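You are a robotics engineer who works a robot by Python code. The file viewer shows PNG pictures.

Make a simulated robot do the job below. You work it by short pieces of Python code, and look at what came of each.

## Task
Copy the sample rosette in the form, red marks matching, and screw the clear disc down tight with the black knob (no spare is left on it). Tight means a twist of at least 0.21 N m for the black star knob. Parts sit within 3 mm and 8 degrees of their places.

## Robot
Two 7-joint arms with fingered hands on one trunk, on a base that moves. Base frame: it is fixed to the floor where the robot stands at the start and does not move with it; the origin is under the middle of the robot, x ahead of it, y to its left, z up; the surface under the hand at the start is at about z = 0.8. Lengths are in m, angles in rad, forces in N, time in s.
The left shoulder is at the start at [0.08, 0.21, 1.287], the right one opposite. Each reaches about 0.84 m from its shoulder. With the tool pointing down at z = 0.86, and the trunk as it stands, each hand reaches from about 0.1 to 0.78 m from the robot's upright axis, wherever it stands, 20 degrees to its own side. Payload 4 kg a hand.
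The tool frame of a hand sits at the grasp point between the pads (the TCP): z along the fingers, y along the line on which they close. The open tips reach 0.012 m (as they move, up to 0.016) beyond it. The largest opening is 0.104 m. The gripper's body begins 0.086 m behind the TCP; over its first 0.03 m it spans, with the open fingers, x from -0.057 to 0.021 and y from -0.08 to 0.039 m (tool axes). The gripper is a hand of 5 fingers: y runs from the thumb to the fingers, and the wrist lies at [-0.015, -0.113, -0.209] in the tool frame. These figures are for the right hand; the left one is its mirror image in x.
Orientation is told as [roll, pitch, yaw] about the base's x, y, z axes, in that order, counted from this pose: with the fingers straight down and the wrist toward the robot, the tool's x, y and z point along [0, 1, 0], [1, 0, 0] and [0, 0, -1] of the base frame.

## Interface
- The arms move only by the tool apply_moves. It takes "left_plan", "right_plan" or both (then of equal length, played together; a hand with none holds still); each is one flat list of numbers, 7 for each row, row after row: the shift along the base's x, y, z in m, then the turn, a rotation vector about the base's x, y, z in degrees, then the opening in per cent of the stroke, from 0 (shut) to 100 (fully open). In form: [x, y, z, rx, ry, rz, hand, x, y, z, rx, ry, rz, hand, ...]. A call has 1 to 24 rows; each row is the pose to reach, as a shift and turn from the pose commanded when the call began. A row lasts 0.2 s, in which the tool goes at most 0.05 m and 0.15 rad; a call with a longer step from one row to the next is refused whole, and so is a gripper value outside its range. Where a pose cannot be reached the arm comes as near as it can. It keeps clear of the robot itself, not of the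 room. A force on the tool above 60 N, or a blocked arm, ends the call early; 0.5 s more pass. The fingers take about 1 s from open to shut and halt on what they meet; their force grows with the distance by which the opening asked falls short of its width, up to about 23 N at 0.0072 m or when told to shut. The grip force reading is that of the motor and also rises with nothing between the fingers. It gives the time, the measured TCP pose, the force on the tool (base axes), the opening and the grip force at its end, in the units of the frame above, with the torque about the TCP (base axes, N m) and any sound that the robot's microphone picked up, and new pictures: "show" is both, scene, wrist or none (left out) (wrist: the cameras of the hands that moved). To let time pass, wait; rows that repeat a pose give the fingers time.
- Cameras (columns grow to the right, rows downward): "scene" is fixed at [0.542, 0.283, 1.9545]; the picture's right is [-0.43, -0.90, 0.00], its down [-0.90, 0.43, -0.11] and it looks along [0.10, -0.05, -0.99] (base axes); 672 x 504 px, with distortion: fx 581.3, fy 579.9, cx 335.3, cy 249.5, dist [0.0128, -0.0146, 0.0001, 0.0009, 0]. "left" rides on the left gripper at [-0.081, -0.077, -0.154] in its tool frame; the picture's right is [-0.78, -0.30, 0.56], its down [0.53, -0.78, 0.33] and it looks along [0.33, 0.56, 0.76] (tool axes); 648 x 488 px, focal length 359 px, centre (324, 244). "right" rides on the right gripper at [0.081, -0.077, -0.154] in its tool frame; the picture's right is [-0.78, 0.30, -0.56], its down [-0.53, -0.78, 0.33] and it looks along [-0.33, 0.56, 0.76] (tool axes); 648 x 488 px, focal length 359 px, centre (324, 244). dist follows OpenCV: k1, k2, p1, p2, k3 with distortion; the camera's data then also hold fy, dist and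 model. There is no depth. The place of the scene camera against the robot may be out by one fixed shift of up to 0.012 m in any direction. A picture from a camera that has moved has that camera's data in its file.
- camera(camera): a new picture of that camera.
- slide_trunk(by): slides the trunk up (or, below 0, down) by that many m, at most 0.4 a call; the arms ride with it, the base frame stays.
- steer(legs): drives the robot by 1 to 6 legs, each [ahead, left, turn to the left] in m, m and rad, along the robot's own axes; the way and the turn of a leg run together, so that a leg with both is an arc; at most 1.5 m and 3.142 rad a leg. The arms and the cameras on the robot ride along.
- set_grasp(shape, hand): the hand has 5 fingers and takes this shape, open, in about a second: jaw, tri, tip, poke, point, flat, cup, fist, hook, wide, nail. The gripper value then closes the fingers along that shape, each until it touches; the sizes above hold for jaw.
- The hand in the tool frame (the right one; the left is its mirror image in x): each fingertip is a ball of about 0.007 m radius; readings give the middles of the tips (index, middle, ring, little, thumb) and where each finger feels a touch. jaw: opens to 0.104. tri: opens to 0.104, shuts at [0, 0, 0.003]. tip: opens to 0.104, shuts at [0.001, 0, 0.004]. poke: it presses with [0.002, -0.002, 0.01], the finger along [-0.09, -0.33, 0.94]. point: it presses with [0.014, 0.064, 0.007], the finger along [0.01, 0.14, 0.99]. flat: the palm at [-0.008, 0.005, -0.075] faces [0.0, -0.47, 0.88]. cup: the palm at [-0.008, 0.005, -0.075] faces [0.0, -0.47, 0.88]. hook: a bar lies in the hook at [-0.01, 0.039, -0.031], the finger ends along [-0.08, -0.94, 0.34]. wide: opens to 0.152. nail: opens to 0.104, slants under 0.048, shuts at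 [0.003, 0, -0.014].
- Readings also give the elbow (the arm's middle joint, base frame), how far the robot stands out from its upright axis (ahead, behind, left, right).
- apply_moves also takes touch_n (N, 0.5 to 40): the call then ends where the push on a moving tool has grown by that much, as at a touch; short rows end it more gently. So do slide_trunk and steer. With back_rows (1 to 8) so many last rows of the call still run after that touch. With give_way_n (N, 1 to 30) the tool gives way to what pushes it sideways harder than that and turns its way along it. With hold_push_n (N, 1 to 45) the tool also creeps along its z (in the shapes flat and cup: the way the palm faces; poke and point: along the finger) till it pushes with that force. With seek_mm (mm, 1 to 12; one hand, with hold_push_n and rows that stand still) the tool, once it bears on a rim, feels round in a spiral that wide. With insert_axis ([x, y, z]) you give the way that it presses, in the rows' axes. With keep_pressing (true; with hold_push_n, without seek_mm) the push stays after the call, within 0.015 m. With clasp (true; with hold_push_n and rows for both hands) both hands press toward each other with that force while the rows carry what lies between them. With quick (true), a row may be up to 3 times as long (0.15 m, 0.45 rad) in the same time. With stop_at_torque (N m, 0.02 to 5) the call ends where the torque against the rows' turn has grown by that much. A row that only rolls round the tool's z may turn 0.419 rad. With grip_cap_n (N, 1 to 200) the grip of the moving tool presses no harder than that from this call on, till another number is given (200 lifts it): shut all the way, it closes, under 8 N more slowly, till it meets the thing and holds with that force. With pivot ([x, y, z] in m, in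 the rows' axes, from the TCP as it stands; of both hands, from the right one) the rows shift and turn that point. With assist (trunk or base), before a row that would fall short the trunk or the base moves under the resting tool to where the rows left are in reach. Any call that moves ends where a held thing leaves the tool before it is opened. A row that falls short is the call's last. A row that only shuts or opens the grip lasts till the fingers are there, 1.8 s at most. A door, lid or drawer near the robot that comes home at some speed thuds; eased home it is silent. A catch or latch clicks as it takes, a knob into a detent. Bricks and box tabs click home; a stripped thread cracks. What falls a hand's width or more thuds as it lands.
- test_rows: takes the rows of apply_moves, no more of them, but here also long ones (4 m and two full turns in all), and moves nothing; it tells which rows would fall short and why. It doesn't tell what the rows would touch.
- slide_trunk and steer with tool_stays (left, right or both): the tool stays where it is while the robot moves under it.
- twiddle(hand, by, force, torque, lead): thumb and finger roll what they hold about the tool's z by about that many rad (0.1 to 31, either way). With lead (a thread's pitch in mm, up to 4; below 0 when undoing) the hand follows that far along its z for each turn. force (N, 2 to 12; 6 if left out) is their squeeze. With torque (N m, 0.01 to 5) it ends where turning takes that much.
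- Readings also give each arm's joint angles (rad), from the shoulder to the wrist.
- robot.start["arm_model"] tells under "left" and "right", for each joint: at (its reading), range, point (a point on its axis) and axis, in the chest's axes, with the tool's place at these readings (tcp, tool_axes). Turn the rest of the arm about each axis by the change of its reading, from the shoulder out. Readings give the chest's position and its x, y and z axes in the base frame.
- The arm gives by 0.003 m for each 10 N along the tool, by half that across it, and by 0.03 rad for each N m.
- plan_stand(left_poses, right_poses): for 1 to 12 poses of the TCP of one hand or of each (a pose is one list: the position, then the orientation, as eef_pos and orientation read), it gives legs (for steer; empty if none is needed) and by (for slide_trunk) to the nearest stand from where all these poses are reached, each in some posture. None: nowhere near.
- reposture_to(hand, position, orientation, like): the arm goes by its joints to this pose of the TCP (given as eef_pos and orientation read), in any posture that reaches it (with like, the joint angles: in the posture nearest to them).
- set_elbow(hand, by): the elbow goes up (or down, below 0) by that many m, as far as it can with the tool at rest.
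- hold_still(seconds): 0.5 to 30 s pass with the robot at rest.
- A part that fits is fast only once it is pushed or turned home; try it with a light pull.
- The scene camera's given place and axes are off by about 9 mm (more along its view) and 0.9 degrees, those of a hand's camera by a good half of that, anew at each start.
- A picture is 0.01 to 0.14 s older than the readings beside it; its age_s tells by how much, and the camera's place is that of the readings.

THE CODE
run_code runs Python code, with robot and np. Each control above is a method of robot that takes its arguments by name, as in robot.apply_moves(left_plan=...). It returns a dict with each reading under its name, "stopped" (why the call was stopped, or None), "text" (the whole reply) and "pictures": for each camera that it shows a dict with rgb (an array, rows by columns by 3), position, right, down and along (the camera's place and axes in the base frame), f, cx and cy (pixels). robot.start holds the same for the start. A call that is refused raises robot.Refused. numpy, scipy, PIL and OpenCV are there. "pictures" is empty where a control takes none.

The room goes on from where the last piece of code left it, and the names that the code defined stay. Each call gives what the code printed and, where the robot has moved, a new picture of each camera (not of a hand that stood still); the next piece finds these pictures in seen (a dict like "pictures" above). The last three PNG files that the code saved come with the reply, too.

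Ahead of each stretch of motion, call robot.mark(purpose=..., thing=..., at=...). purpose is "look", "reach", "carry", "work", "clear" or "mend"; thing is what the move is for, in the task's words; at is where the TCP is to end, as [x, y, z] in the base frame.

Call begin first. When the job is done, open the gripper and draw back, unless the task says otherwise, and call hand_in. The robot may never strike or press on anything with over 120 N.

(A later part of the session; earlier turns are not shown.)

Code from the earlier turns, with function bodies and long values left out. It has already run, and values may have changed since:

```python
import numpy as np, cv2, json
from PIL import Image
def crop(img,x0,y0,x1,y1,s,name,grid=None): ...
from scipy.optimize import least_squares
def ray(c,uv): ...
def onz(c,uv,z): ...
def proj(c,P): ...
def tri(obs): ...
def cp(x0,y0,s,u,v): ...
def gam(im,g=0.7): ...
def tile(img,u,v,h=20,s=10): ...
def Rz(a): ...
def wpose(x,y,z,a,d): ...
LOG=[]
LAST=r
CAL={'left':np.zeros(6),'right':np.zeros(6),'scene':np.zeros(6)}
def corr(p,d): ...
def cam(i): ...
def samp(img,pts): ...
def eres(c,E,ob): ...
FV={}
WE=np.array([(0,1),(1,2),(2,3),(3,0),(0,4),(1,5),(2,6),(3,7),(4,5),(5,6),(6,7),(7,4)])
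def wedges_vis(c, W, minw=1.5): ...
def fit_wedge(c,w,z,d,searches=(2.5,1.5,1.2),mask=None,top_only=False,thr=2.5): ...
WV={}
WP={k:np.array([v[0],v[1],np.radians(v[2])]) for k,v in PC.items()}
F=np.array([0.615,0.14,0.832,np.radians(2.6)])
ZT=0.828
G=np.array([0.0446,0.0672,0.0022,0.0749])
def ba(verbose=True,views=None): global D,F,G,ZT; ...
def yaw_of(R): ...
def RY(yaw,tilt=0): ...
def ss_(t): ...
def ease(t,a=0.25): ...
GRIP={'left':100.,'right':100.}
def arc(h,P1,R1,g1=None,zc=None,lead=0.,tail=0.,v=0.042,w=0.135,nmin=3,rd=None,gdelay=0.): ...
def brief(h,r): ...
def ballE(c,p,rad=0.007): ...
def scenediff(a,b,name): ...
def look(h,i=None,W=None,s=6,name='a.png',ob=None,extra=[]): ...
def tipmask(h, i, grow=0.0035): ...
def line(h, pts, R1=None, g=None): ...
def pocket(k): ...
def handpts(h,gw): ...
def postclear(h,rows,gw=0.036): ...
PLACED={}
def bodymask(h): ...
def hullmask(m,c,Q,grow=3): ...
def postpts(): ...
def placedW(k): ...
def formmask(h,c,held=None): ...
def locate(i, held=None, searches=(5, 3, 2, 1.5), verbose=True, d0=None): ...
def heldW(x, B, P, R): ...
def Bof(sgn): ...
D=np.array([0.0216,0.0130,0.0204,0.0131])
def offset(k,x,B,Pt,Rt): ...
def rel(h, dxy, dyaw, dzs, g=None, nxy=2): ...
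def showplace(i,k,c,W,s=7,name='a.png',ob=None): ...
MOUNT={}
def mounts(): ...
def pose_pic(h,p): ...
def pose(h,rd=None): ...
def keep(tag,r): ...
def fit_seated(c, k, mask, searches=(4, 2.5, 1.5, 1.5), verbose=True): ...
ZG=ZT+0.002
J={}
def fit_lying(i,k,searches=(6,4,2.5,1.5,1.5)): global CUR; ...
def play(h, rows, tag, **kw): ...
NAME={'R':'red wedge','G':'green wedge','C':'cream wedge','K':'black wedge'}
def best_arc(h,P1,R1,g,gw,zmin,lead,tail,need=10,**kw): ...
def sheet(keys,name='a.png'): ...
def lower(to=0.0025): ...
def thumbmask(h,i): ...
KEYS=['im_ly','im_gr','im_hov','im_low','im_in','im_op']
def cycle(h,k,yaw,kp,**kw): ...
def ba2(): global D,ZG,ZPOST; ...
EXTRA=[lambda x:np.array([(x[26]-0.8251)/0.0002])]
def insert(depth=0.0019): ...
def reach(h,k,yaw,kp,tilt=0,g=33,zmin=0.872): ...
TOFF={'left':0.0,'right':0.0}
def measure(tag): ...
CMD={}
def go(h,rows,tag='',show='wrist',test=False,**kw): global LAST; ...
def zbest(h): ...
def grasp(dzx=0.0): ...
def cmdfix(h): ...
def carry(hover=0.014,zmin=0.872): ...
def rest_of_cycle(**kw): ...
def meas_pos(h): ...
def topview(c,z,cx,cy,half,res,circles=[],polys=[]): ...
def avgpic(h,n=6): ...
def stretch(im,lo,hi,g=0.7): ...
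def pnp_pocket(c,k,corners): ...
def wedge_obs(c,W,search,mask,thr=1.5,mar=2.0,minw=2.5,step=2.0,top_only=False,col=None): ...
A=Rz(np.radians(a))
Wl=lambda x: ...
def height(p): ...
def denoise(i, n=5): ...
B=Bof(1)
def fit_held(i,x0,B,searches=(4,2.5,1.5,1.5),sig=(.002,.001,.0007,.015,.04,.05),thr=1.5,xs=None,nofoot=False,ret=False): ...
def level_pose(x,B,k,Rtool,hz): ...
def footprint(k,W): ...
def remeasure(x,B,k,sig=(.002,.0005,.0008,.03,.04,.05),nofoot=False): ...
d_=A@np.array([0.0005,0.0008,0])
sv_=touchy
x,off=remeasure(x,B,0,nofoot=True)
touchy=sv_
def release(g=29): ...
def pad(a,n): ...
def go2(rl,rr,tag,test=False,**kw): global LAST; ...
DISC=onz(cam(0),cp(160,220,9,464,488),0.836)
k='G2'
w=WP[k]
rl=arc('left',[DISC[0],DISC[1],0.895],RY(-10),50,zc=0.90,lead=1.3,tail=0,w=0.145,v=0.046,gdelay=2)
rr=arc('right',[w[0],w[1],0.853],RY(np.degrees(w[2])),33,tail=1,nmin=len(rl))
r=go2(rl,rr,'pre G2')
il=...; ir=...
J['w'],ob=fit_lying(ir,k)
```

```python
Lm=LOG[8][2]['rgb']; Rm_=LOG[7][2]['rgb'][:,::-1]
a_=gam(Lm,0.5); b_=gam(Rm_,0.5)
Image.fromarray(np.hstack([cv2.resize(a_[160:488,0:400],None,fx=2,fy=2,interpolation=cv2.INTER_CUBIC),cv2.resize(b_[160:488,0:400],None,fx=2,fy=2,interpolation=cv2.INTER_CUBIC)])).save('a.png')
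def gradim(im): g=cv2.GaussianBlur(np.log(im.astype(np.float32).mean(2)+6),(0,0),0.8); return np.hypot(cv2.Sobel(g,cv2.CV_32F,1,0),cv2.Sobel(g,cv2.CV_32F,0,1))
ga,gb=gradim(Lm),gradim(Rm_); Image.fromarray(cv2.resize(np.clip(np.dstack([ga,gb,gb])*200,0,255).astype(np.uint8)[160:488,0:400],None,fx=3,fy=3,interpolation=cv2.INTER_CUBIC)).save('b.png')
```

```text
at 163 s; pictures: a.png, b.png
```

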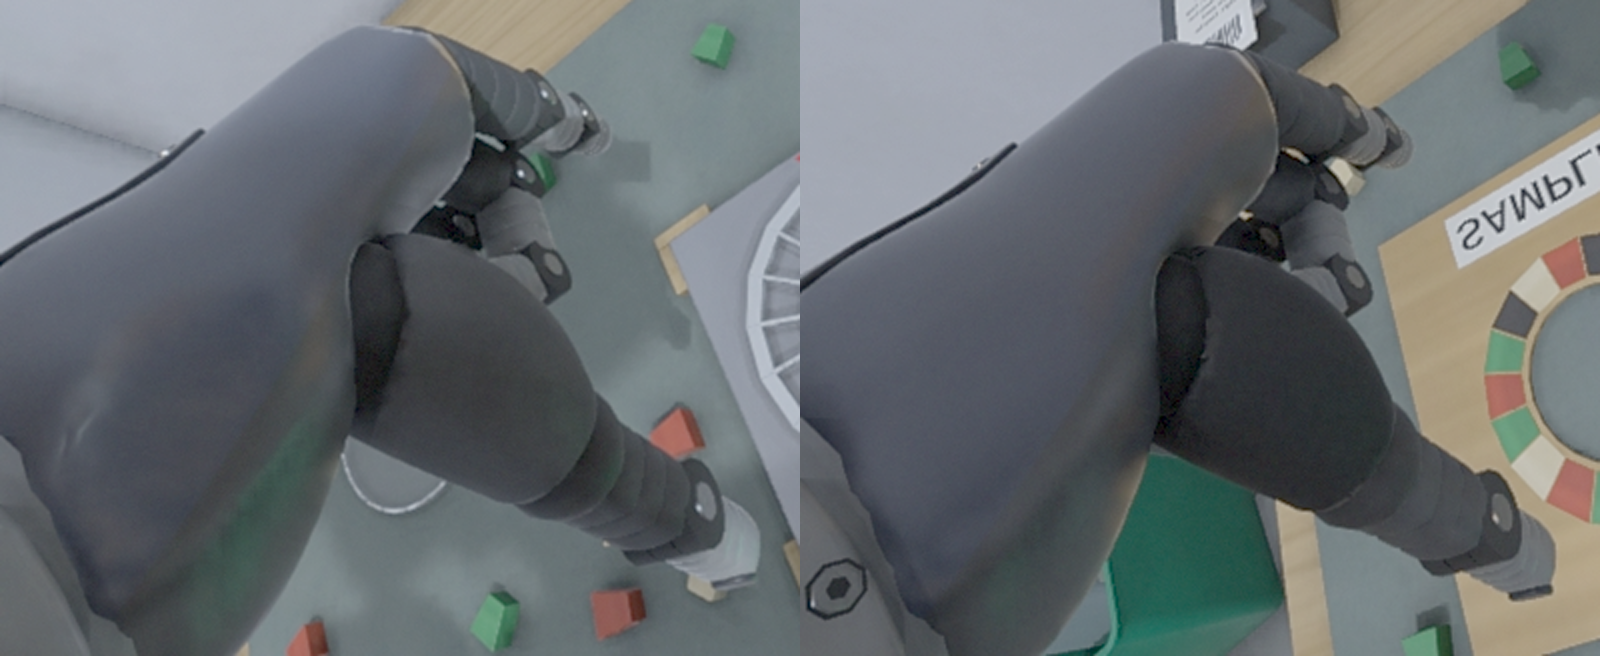

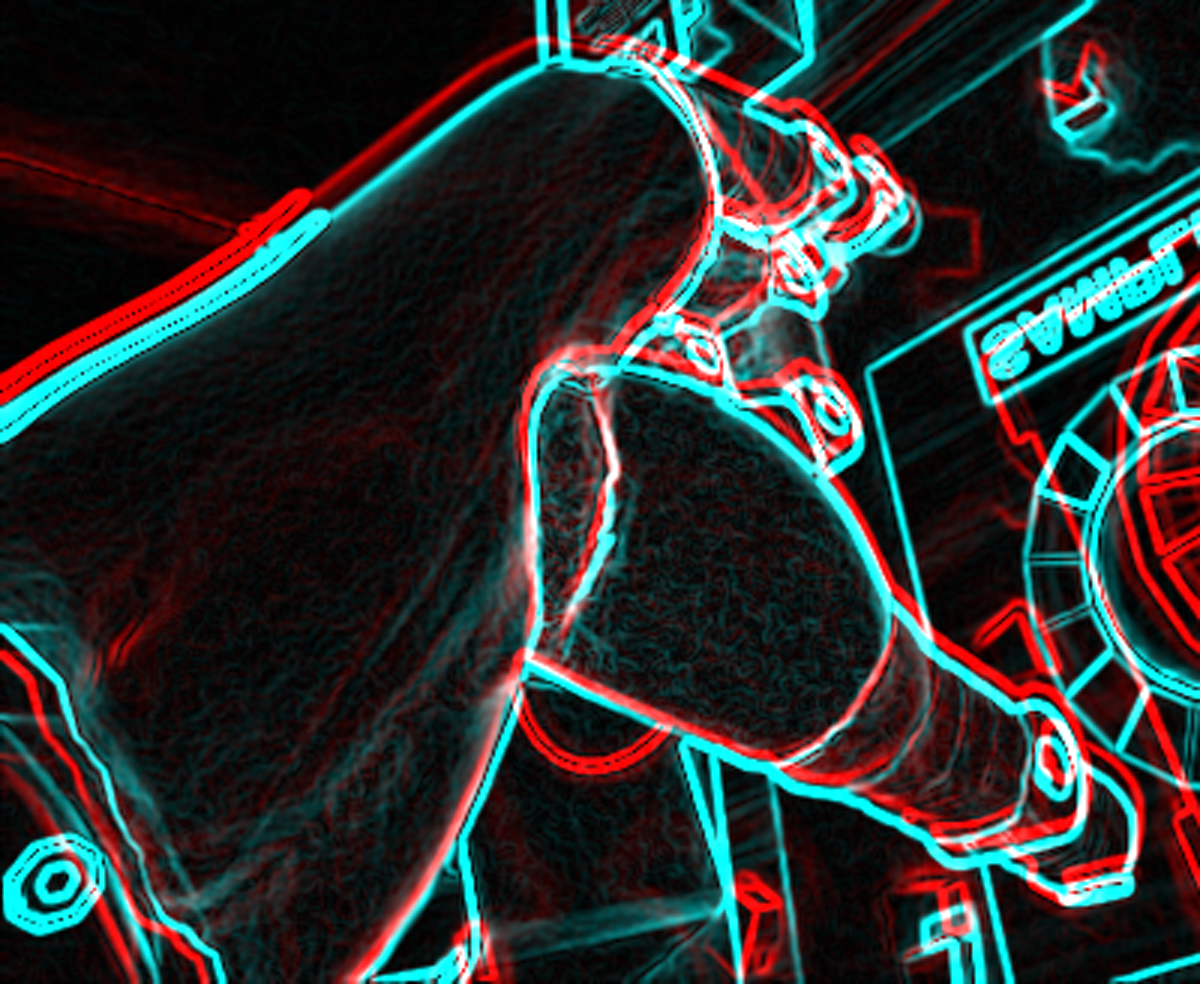

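```python
def avg_g(js,mir): return np.mean([gradim(LOG[j][2]['rgb'][:,::-1] if mir else LOG[j][2]['rgb']) for j in js],0).astype(np.float32)
ga=avg_g([4,8],False); gb=avg_g([5,7],True)
FE=[((353,409),(0,-0.066,-0.012),12),((367,449),(0,-0.064,0.006),10),((273,208),(0,0.048,-0.035),11),((293,220),(0,0.056,-0.012),10),((277,294),(0.003,0.012,-0.04),12),((98,229),(0.01,-0.03,-0.125),12),((185,283),(-0.02,-0.035,-0.085),12),((232,274),(0.005,0.0,-0.06),9)]
MM=[]
def camtool(h,d):
    o,Rm=MOUNT[h]; return corr({'position':o,'right':Rm[0],'down':Rm[1],'along':Rm[2],'f':359.3,'cx':324.,'cy':244.},d)
for (u_,v_),X,hw in FE:
    T=ga[v_-hw:v_+hw+1,u_-hw:u_+hw+1]; Sx=gb[v_-hw-10:v_+hw+11,u_-hw-10:u_+hw+11]; M_=cv2.matchTemplate(Sx,T,cv2.TM_CCOEFF_NORMED); a,b=np.unravel_index(M_.argmax(),M_.shape)
    if not(0<a<20 and 0<b<20): print('edge',u_,v_); continue
    pf=lambda m,z,p:0.5*(m-p)/(m-2*z+p); du=b-10+pf(M_[a,b-1],M_[a,b],M_[a,b+1]); dv=a-10+pf(M_[a-1,b],M_[a,b],M_[a+1,b])
    cl=camtool('left',CAL['left']); dep=np.linalg.norm(np.array(X)-cl['position']); Xl=cl['position']+ray(cl,(u_,v_))[0]*dep
    uvr=np.array([647-(u_+du),v_+dv]); print((u_,v_),round(du,1),round(dv,1),'ncc',round(M_.max(),2),'model error px',np.round(proj(camtool('right',CAL['right']),Xl*[-1,1,1])-uvr,1))
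    if M_.max()>0.6: MM.append((np.array([u_,v_],float),dep,uvr))
def mirror_res(x):
    cl=camtool('left',x[:6]); cr=camtool('right',x[6:12]); X=cl['position']+ray(cl,np.array([m[0] for m in MM]))*np.array([m[1] for m in MM])[:,None]
    return (proj(cr,X*[-1,1,1])-np.array([m[2] for m in MM])).ravel()/0.9
EXTRA=EXTRA[:1]+[mirror_res]; ba2(); print(np.round(mirror_res(np.r_[CAL['left'],CAL['right']])*0.9,1))
```

```text
(353, 409) -1.8 5.1 ncc 0.74 model error px [-4.2 -2.2]
(367, 449) -2.8 6.1 ncc 0.71 model error px [-4.7 -2.7]
(273, 208) 1.8 7.1 ncc 0.81 model error px [-3.1 -2.6]
(293, 220) 1.4 7.1 ncc 0.89 model error px [-2.7 -2.5]
(277, 294) 0.5 6.5 ncc 0.88 model error px [-3.6 -3.4]
(98, 229) 6.4 7.3 ncc 0.97 model error px [-7.1 -6.3]
(185, 283) 2.9 6.0 ncc 0.85 model error px [-6.4 -5.6]
(232, 274) 2.1 6.1 ncc 0.81 model error px [-3.6 -3.6]
it 4 cost 998
left [  1.2  -1.6   0.1 -12.2   8.2   1.3] sd [0.2 0.2 0.3 0.6 0.5 0.7]
right [-2.3 -2.6 -2.7  1.9  2.4  7.2] sd [0.4 0.3 0.4 1.3 1.6 1.1]
scene [-1.9  2.4  1.8 -7.2 -0.2 -0.1] sd [4.8 4.3 1.1 3.8 4.2 1. ]
F [0.609  0.1423 0.8278] 2.73 sd [0.1 0.1 0.3 0.8] G [44.62 67.38  2.04 75.08] ZT 0.8251 D [21.71 13.09 20.47 13.17]
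view noise [0.33 0.37 0.4  0.74 0.53 0.45]
[-0.1  0.6 -0.8 -0.3 -0.  -0.1 -0.1 -0.4 -0.1 -0.6 -0.5 -0.   0.3  0.   0.5 -0.2]
at 163 s; pictures: none, as the robot has not moved
```

```python
J['w'],ob=fit_lying(ir,'G2'); WV[ir,'G2']=ob
robot.mark(purpose='clear',thing='left elbow away from the form',at=[float(v) for v in pose('left')[0]])
r=robot.set_elbow(hand='left',by=-0.09); print(r['left_elbow'],r['left_eef_pos'],r['stopped']); LAST=r
keep('pre G2',robot.camera(camera='right')); LOG[-1][3]['pic_right']=LOG[-1][2]
J['w'],ob=fit_lying(len(LOG)-1,'G2')
robot.mark(purpose='reach',thing='green wedge',at=[float(J['w'][0]),float(J['w'][1]),float(ZG)])
grasp(0.0001); sheet(KEYS)
```

```text
lying G2 [ 0.5956 -0.3108] 1.5 vs expected [0.1 0.3] 0.0 n 77 inl 0.99
[0.41, 0.3028, 0.9845] [0.7084, 0.4705, 0.8972] None
 lying G2 [ 0.5956 -0.3107] 1.3 vs expected [0.1 0.3] -0.2 n 75 inl 1.0
right t 167.8 stop None pos [0.5936, -0.3135, 0.8278] ori [0.1 0.3 1.5] F [0.0, -0.5, 1.2] w 0.0192 gf 4.8
 touch [[0.0007, 0.0105, 0.0041], None, None, None, [-0.0005, -0.0117, 0.0033]]
 top by pose [1.6 1.1 2.7]
 held mm [ 1.41 -1.35  2.85] deg [-0.  -1.5  0.2] n 66 med 0.14 inl 1.0
at 168 s; pictures: scene, right, a.png
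```

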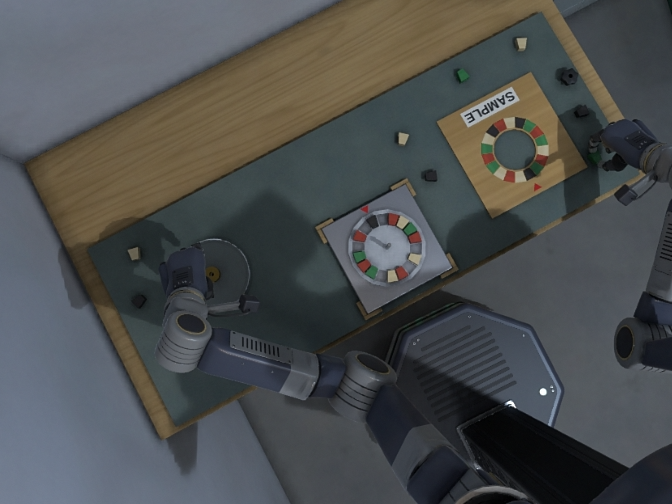

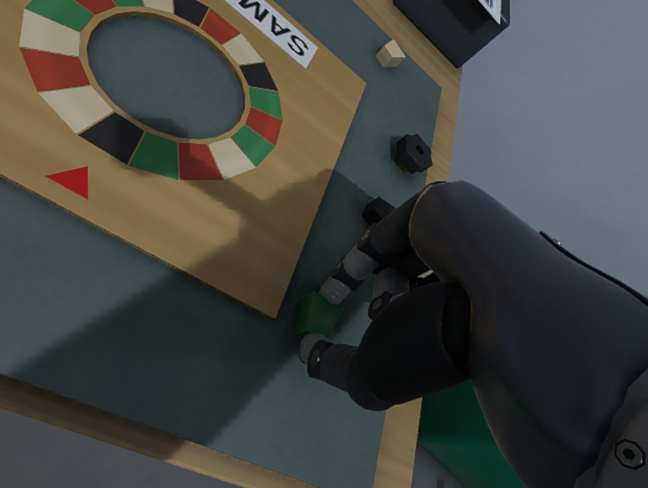

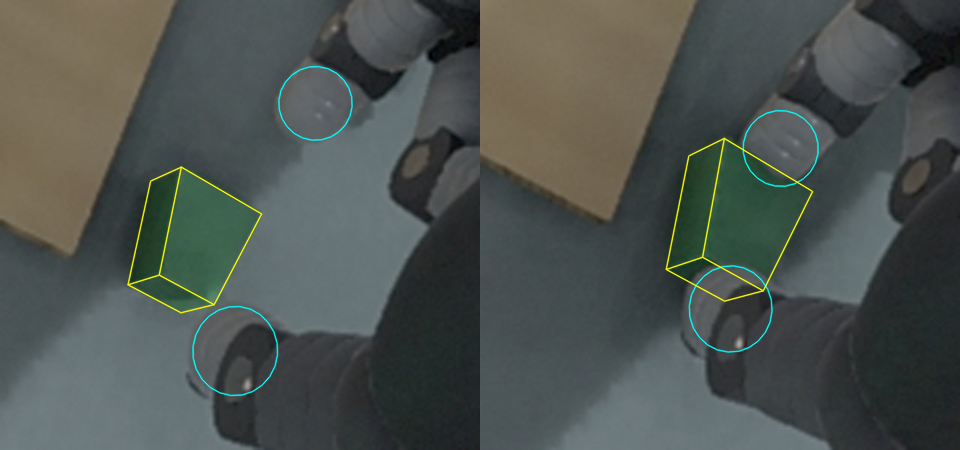

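```python
def margin(k,W):
    xy,a=pocket(k); p=(W[4:]-np.r_[xy,F[2]])@Rz(np.radians(a)); r_=p[:,0]+(G[0]+G[1])/2; L2=0.0115
    side=(r_*np.sin(np.radians(10))-abs(p[:,1])*np.cos(np.radians(10))-0.00075); return min(side.min(),(L2-abs(p[:,0])).min())
def measure(tag):
    h=J['h']; i=len(LOG)-1; assert LOG[i][1]==h; denoise(i,4 if J['k'][0]!='K' else 9); P,R=pose(h); c,Pt,Rt,ob,d=locate(i,heldW(J['x'],J['B'],P,R))
    if tag!='in': FV[i]=ob
    nb=(J['kp']-J['sgn']*(1 if h=='left' else -1))%18
    ty=touchy(h) if tag!='in' or LAST[h+'_contact_force'][2]<1.5 else None; x0=J['x0'].copy(); x0[1]=J['x'][1] if ty is None else ty+TOFF[h]; print(' touch y',None if ty is None else round(ty*1e3,2))
    J['x'],obw=fit_held(i,x0,J['B'],xs=J['x'],nofoot=(tag=='in' or (tag=='low' and nb in PLACED)),sig=(.002,.001 if ty is None else .00055,.00055,.015,.035,.05),thr=1.0,searches=(4,2.5,1.5,1.5) if tag=='hov' else (2.5,1.5,1.5))
    J['x0'][2]=J['x'][2]; J['off']=offset(J['kp'],J['x'],J['B'],Pt,Rt); W=heldW(J['x'],J['B'],Pt,Rt); J['m']=margin(J['kp'],W); J['W']=W; J['c']=c
    if tag=='in': print(' margin mm',round(J['m']*1e3,2))
    J['im_'+tag]=showplace(i,J['kp'],c,W,s=4,name=None,ob=None)
def insert(depth=0.0019):
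    h=J['h']; dxy,dyaw,hz,bot=J['off']; assert np.linalg.norm(dxy)<0.0022 and abs(dyaw)<4.5
    dz=-(hz+depth); n=max(3,int(round(-dz/0.0016)))
    r=go(h,rel(h,dxy*0.75,dyaw*0.8,[-0.0003]+list(np.linspace(0,dz,n+1)[1:]),nxy=1),'in '+J['k'],touch_n=4); measure('in')
    dxy,dyaw,hz,bot=J['off']; return hz<-0.0005 and (J['m']>0.00015 or (hz<-0.0012 and J['m']>-0.0002 and r[h+'_contact_force'][2]<1.0))
carry(); sheet(KEYS); ba2(); measure('hov')
```

```text
path rows 17 zc 0.872 post clearance 17 18
right t 171.7 stop None pos [0.6596, 0.1626, 0.8584] ori [ 0.1 -0.1 22.6] F [-0.3, 0.5, -1.0] w 0.0193 gf 5.5
 form fit n 172 med 0.1 inl 1.0 tool seen-read mm [-0.2 -1.   1.2] deg [-0.07 -0.06  0.14]
 touch y -1.0
 held mm [ 1.01 -1.13  2.83] deg [ 0.1  0.8 -0.2] n 65 med 0.11 inl 0.98
 to go mm: radial 2.71 tang 0.34  yaw -0.2  foot over walls 15.2
it 4 cost 1032
left [  1.1  -1.5   0.1 -11.9   8.3   1.7] sd [0.2 0.2 0.3 0.6 0.5 0.6]
right [-2.3 -2.3 -2.9  2.8  2.5  5.8] sd [0.4 0.3 0.4 1.3 1.5 1.1]
scene [-2.1  2.8  1.9 -6.9 -0.  -0.1] sd [4.8 4.3 1.1 3.8 4.2 1. ]
F [0.609  0.1424 0.8277] 2.7 sd [0.1 0.1 0.3 0.7] G [44.62 67.39  2.03 75.09] ZT 0.8251 D [21.71 13.08 20.46 13.17]
view noise [0.34 0.37 0.41 0.74 0.53 0.5 ]
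 form fit n 174 med 0.11 inl 1.0 tool seen-read mm [-0.1 -0.8  1. ] deg [-0.06 -0.08  0.06]
 touch y -1.0
 held mm [ 0.85 -1.13  2.96] deg [ 0.1  0.8 -0.3] n 65 med 0.08 inl 0.98
 to go mm: radial 2.60 tang 0.40  yaw -0.3  foot over walls 14.9
at 172 s; pictures: scene, right, a.png
```

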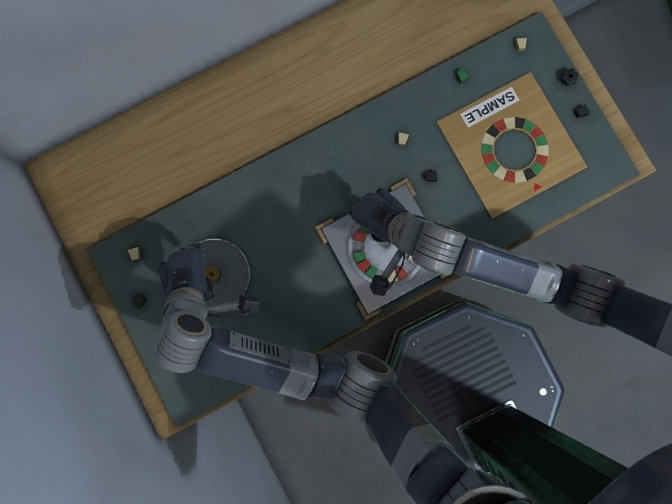

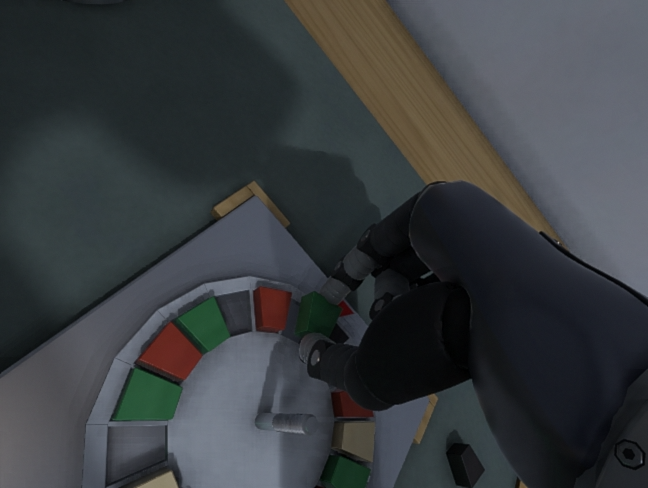

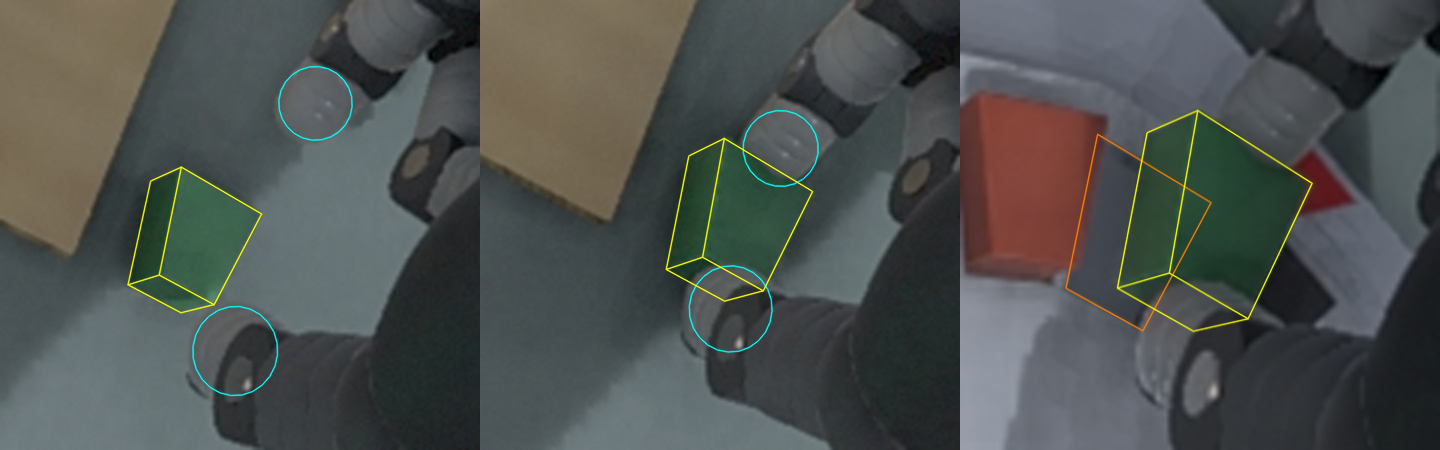

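```python
try:
    lower(); assert J['q']>0.7
    if insert(): release()
finally: sheet(KEYS)
```

```text
right t 172.9 stop None pos [0.6637, 0.1638, 0.846] ori [ 0.1  0.1 22.6] F [-0.3, 0.2, 0.3] w 0.0193 gf 4.8
 form fit n 168 med 0.1 inl 0.99 tool seen-read mm [-0.8 -1.2  1.1] deg [-0.11  0.05 -0.08]
 touch y -0.85
 held mm [ 1.17 -1.22  3.03] deg [ 0.1 -1.1  0.4] n 44 med 0.34 inl 0.89
 to go mm: radial -0.85 tang 1.00  yaw 0.5  foot over walls 1.6
right t 173.9 stop None pos [0.6624, 0.1649, 0.8438] ori [ 0.2  0.  23.1] F [0.1, -0.8, 1.0] w 0.0197 gf 4.8
 form fit n 167 med 0.09 inl 1.0 tool seen-read mm [-1.3 -1.8  0.1] deg [-0.11  0.06 -0.04]
 touch y -1.0
 held mm [ 0.92 -1.35  3.04] deg [ 0.1 -2.7  1.3] n 44 med 0.26 inl 0.93
 to go mm: radial -0.87 tang -0.15  yaw 0.9  foot over walls -0.5
 margin mm -0.33
at 174 s; pictures: scene, right, a.png
```

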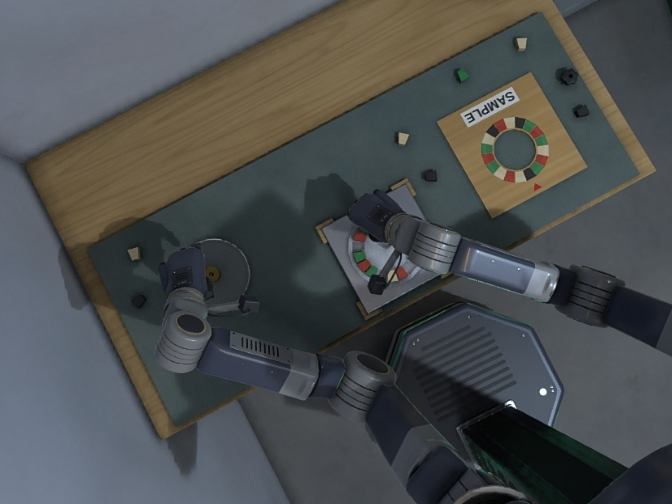

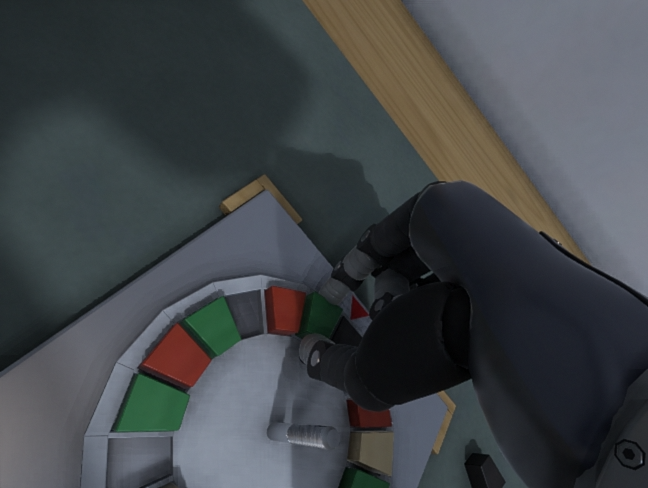

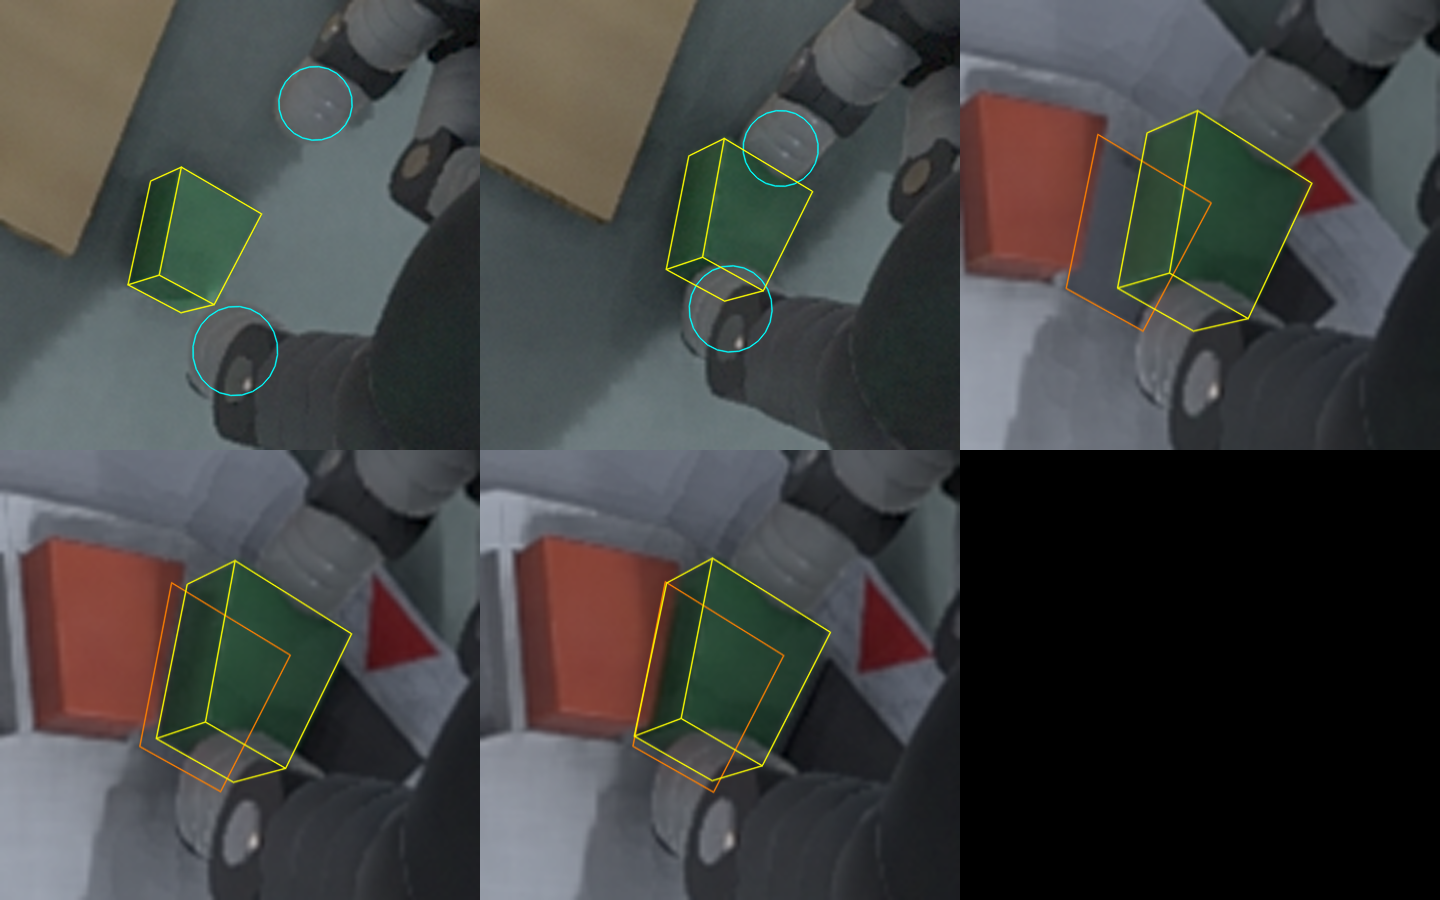

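```python
def nudge(down=0.0004):
    h=J['h']; dxy,dyaw,hz,bot=J['off']; assert np.linalg.norm(dxy)<0.002
    r=go(h,[[*(dxy*0.5),0.0009,0,0,dyaw*0.4,0],[*(dxy*0.9),0.0009,0,0,dyaw*0.7,0],[*(dxy*0.9),-down,0,0,dyaw*0.7,0]],'in '+J['k'],touch_n=4); measure('in')
    dxy,dyaw,hz,bot=J['off']; return hz<-0.0005 and (J['m']>0.00015 or (hz<-0.0012 and J['m']>-0.0002 and r[h+'_contact_force'][2]<1.0))
try:
    if nudge(): release()
finally: sheet(KEYS)
```

```text
right t 175.5 stop None pos [0.662, 0.1641, 0.8431] ori [ 0.2  0.1 23.6] F [0.5, -0.6, -0.3] w 0.0198 gf 5.1
 form fit n 168 med 0.08 inl 1.0 tool seen-read mm [-0.4 -0.7 -0.3] deg [-0.06  0.04 -0.  ]
 touch y -1.05
 held mm [ 1.01 -1.18  3.07] deg [ 0.1 -3.1  1. ] n 43 med 0.12 inl 0.93
 to go mm: radial 0.27 tang 0.31  yaw 0.2  foot over walls -2.2
 margin mm 0.39
right t 177.0 stop None pos [0.6623, 0.1639, 0.8432] ori [ 0.2  0.1 23.6] F [0.7, 0.6, 0.1] w 0.0312 gf 0.0
 seat 1 mm [-0.11 -0.07 -0.66] deg [-1.2 -0.2 -0.1] top over walls 8.4 n 56 med 0.09
 seated: True
at 177 s; pictures: scene, right, a.png
```

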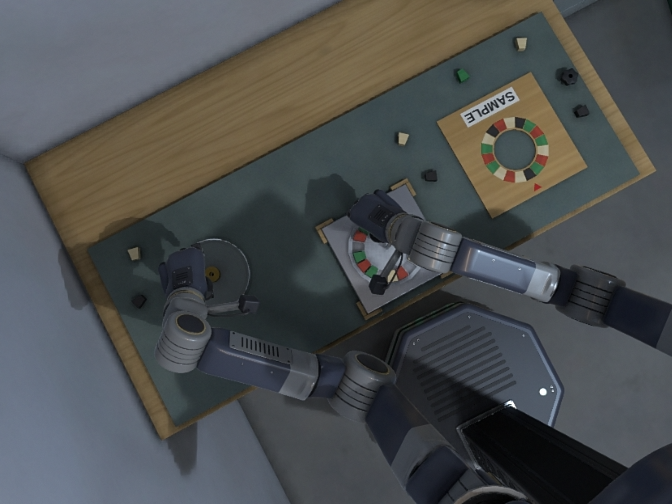

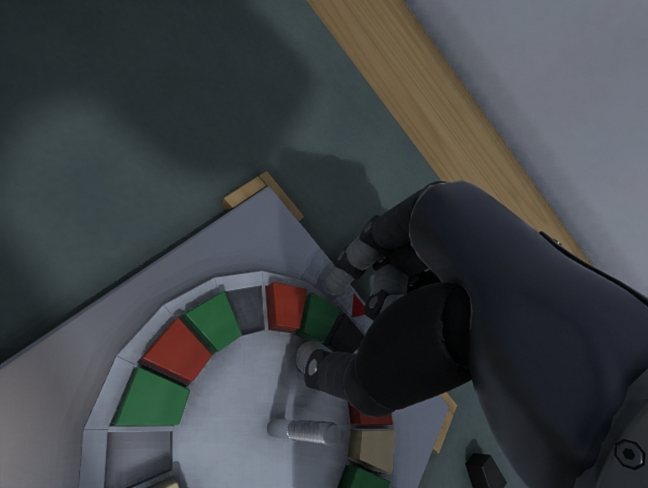

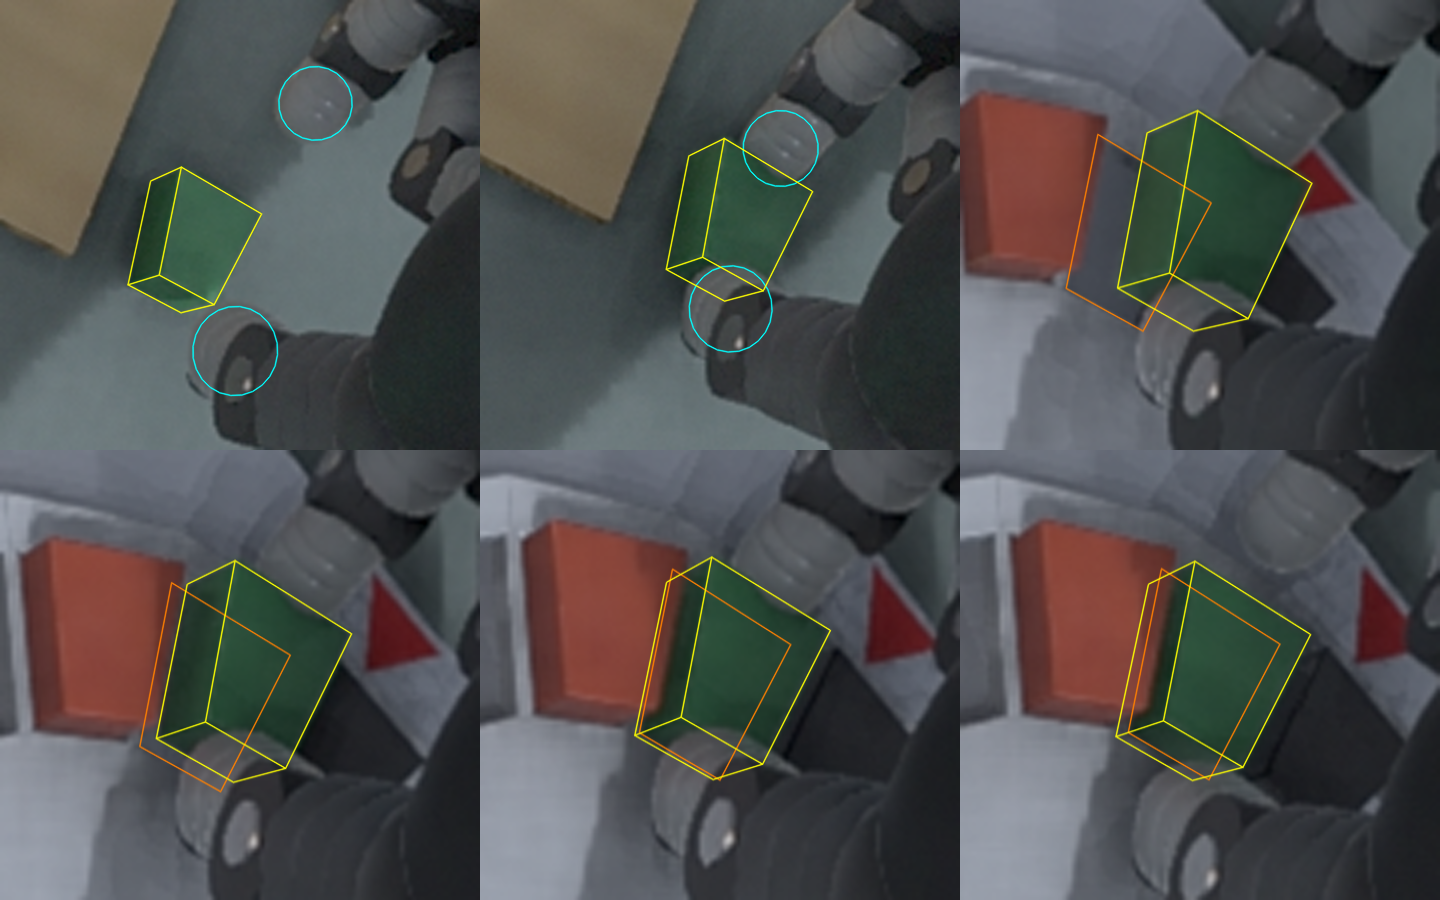

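```python
def fit_held(i,x0,B,searches=(4,2.5,1.5,1.5),sig=(.002,.001,.0007,.015,.04,.05),thr=1.5,xs=None,nofoot=False):
    h=LOG[i][1]; c=cam(i); P,R=pose(h,LOG[i][3]); m=thumbmask(h,i); x=np.array(x0 if xs is None else xs,float); sig=np.array(sig); x0=np.array(x0)
    if nofoot: x0=np.r_[x[0],x0[1:3],x[3:]]; sig=np.r_[.001,sig[1:3],.01,.013,.04]
    ie=0 if B[1,0]>0 else 2
    for s in searches:
        W=heldW(x,B,P,R); ob=wedge_obs(c,W,s,m,thr)
        if nofoot: ob=ob[ob[:,0]<8]
        k=np.where(ob[:,0]==ie)[0]
        if len(k)>5:
            e=eres(c,W[WE],ob[k]); e=e*np.sign(eres(c,W[WE],np.array([[ie,*proj(c,W[:4].mean(0)),0]]))[0]); n=len(k)
            good=(np.arange(n)<2)|(np.arange(n)>=n-2)|(e<=np.quantile(e,0.4)); ob=np.delete(ob,k[~good],0)
        def f(y):
            e=eres(c,heldW(y,B,P,R)[WE],ob); k=max(0.5,s/3.5); return np.r_[np.sign(e)*np.sqrt(k*k*np.log1p((e/k)**2))/1.0,(y-x0)/sig]
        o=least_squares(f,x,x_scale=[1e-3]*3+[.05]*3); x=o.x
    e=eres(c,heldW(x,B,P,R)[WE],ob); J['q']=np.mean(abs(e)<0.8)*min(1,len(ob)/34); J['ob']=ob
    print(' held mm',np.round(x[:3]*1e3,2),'deg',np.round(np.degrees(x[3:]),1),'n',len(ob),'med',np.median(abs(e)).round(2),'inl',np.mean(abs(e)<0.8).round(2))
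    return x,ob
def rest_of_cycle(**kw):
    try:
        assert J['w'] is not None; grasp(0.0); assert J['q']>0.65
        carry(**kw); assert J['q']>0.7
        lower(); assert J['q']>0.7
        if insert(): release()
    finally: sheet(KEYS); print(np.array(J.get('dev',[])).tolist())
cycle('right','G1',5,12)
```

```text
path rows 14 zc 0.872 post clearance 8 19
right t 180.3 stop None pos [0.8573, -0.1505, 0.8516] ori [-0.3  0.2  5. ] F [0.0, -0.3, 0.1] w 0.0344 gf 0.0
 lying G1 [ 0.8605 -0.1493] -174.9 vs expected [2.2 0.4] 0.1 n 82 inl 0.98
right t 182.8 stop None pos [0.8598, -0.1503, 0.8266] ori [0.1 0.1 5. ] F [0.3, 0.2, 0.1] w 0.0156 gf 5.4
 touch [[-0.0008, 0.0086, 0.0045], None, None, None, [0.0001, -0.0126, 0.0032]]
 top by pose [ 1.  -0.5  2.1]
 held mm [ 1.42 -1.89  2.47] deg [ 0.2 -1.3 -0.6] n 65 med 0.26 inl 0.97
 path rows 14 zc 0.872 post clearance 18 24
right t 186.0 stop None pos [0.5854, 0.0945, 0.8566] ori [-0.2 -0.2 62.1] F [-0.3, -0.9, 0.0] w 0.016 gf 4.6
 form fit n 123 med 0.05 inl 1.0 tool seen-read mm [-0.4 -1.4  0.5] deg [-0.07 -0.   -0.04]
 touch y -1.85
 held mm [ 1.45 -2.13  2.26] deg [ 0.1 -1.3  0.5] n 63 med 0.13 inl 0.97
 to go mm: radial -0.88 tang 0.50  yaw 1.1  foot over walls 14.1
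right t 187.0 stop None pos [0.586, 0.0952, 0.846] ori [-0.1 -0.1 63.1] F [0.5, -0.3, -0.1] w 0.016 gf 5.1
 form fit n 120 med 0.05 inl 1.0 tool seen-read mm [-0.7 -1.2  0.9] deg [-0.05 -0.01  0.04]
 touch y -2.15
 held mm [ 1.42 -2.22  2.32] deg [ 0.2 -1.4  1.2] n 43 med 0.17 inl 0.93
 to go mm: radial -0.71 tang 0.47  yaw 0.8  foot over walls 1.8
right t 188.1 stop None pos [0.5863, 0.0943, 0.8425] ori [ 0.   0.  63.9] F [0.0, -0.5, -0.3] w 0.016 gf 5.0
 form fit n 126 med 0.06 inl 1.0 tool seen-read mm [-1.3 -0.6 -0.4] deg [-0.05  0.04 -0.01]
 touch y -2.1
 held mm [ 1.24 -2.16  2.37] deg [ 0.3 -1.4  1.1] n 41 med 0.15 inl 0.93
 to go mm: radial -0.05 tang -0.17  yaw -0.2  foot over walls -1.7
 margin mm 0.58
right t 189.6 stop None pos [0.5863, 0.0943, 0.8427] ori [ 0.   0.  63.9] F [0.0, 0.6, 0.3] w 0.0319 gf 0.0
 seat 12 mm [ 0.03  0.1  -0.27] deg [ 0.6 -0.4  0.7] top over walls 8.8 n 55 med 0.06
 seated: True
[[-0.5, -0.7, -0.2], [-0.0, -1.0, 0.2], [-0.2, 0.9, -0.7], [-0.5, 0.5, -1.0], [-0.0, -0.3, 0.3], [-0.1, -0.2, 0.4]]
at 190 s; pictures: scene, right, a.png
```

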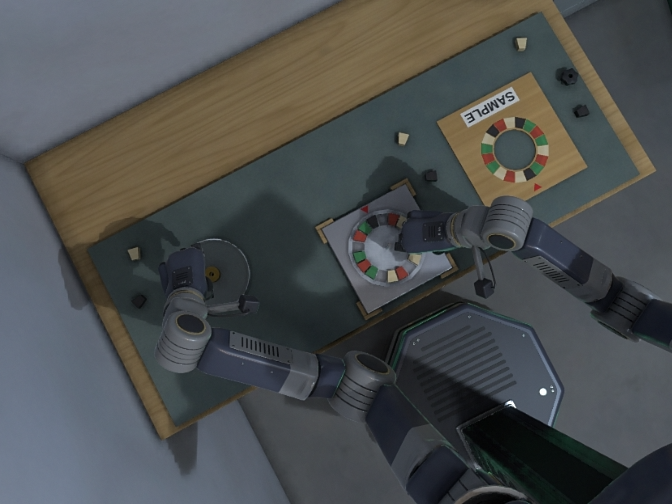

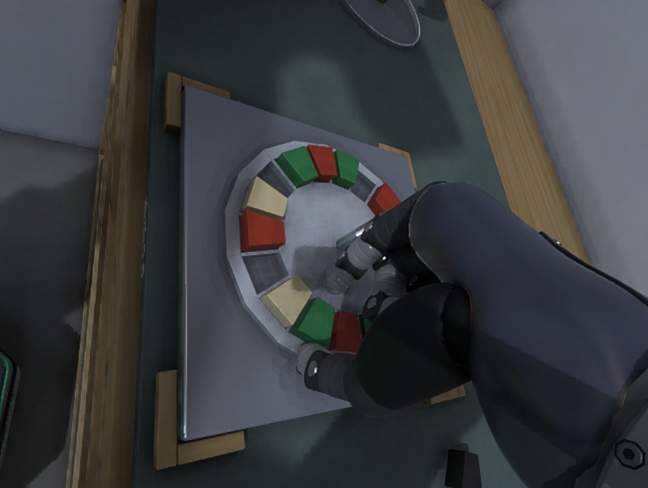

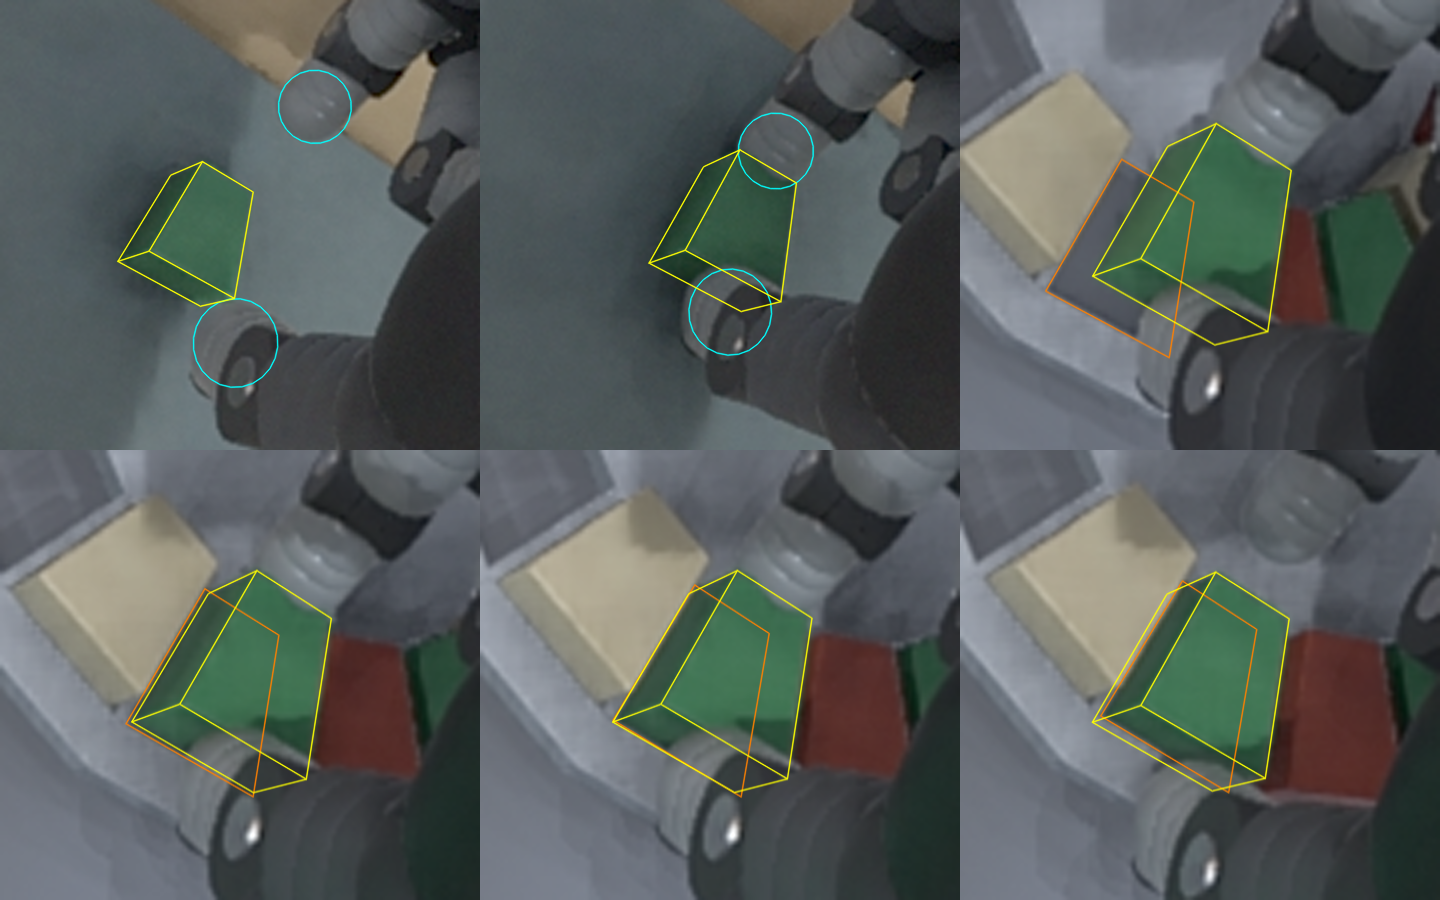

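```python
ba2()
js=[j for j,l in enumerate(LOG) if l[1]=='right' and l[0] in('pre G2','grip G2','pre G1','grip G1')]; print(js)
KN=np.array([0.762,-0.338,0.835]); ts=[]
for j in js+[1,5]:
    u=proj(cam(j),KN); print(j,LOG[j][0],u.round(1))
    if 25<u[0]<620 and 25<u[1]<460: ts.append(tile(stretch(LOG[j][2]['rgb'].astype(float),0,140,0.6),*u,h=30,s=8))
Image.fromarray(np.hstack(ts[:3])).save('a.png')
```

```text
it 4 cost 1097
left [  1.   -1.4   0.1 -11.9   8.3   1.4] sd [0.2 0.2 0.3 0.5 0.5 0.6]
right [-2.5 -2.1 -3.6  3.2  3.8  5.1] sd [0.3 0.2 0.3 1.1 1.1 0.9]
scene [-3.1  4.2  1.6 -5.7  0.7 -0.7] sd [4.8 4.2 1.1 3.7 4.2 1. ]
F [0.609  0.1425 0.8277] 2.71 sd [0.1 0.1 0.3 0.7] G [44.63 67.41  2.04 75.1 ] ZT 0.8251 D [21.72 13.07 20.49 13.17]
view noise [0.33 0.4  0.41 0.77 0.54 0.51]
[93, 94, 95, 101, 102]
93 pre G2 [396.2 164. ]
94 pre G2 [396.3 164.2]
95 grip G2 [421.3 146.1]
101 pre G1 [497.3 644.2]
102 grip G1 [546.9 680.9]
1 start [367.1 242.8]
5 steer [358.4 342.3]
at 190 s; pictures: a.png
```

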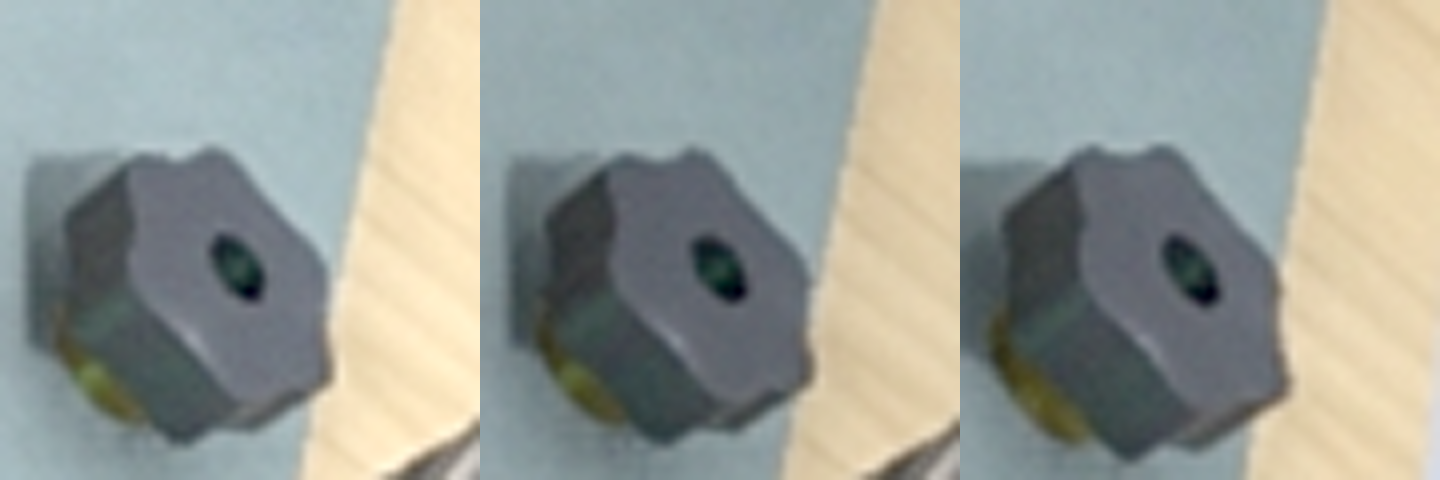

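```python
o_=[(cam(93),cp(396-30,164-30,8,239,268)),(cam(95),cp(421-30,146-30,8,1192-960,269)),(cam(0),cp(420,10,5,752,330))]
KN,e_=tri(o_); print(KN,e_)
for uv in [(140,158),(212,148),(325,275),(330,378),(240,402),(135,275)]: p_=onz(cam(93),cp(366,134,8,*uv),KN[2]); print(np.round((p_-KN)*1e3,1),np.linalg.norm(p_-KN).round(4),np.degrees(np.arctan2(*(p_-KN)[[1,0]])).round(0))
rows=best_arc('right',[*WP['K1'][:2],0.853],RY(87),33,0.032,0.872,1.3,1); t=go('right',rows,test=True)
```

```text
[ 0.76052106 -0.33891347  0.83302597] [array([-0.5, -0.1]), array([0.3, 0.1]), array([0., 0.])]
[ 3.5 15.3  0. ] 0.0157 77.0
[13.5  7.2  0. ] 0.0153 28.0
[  9.7 -11.5   0. ] 0.0151 -50.0
[ -3.8 -15.6   0. ] 0.0161 -104.0
[-17.   -5.3   0. ] 0.0178 -163.0
[-12.2  11.5   0. ] 0.0167 137.0
 path rows 16 zc 0.872 post clearance 6 21
test: every row is in reach
right fingertips at the last pose, as now bent (base frame): [[0.69, -0.31, 0.849], [0.697, -0.338, 0.902], [0.713, -0.341, 0.909], [0.725, -0.343, 0.916], [0.687, -0.356, 0.85]]
at 190 s; pictures: scene
```

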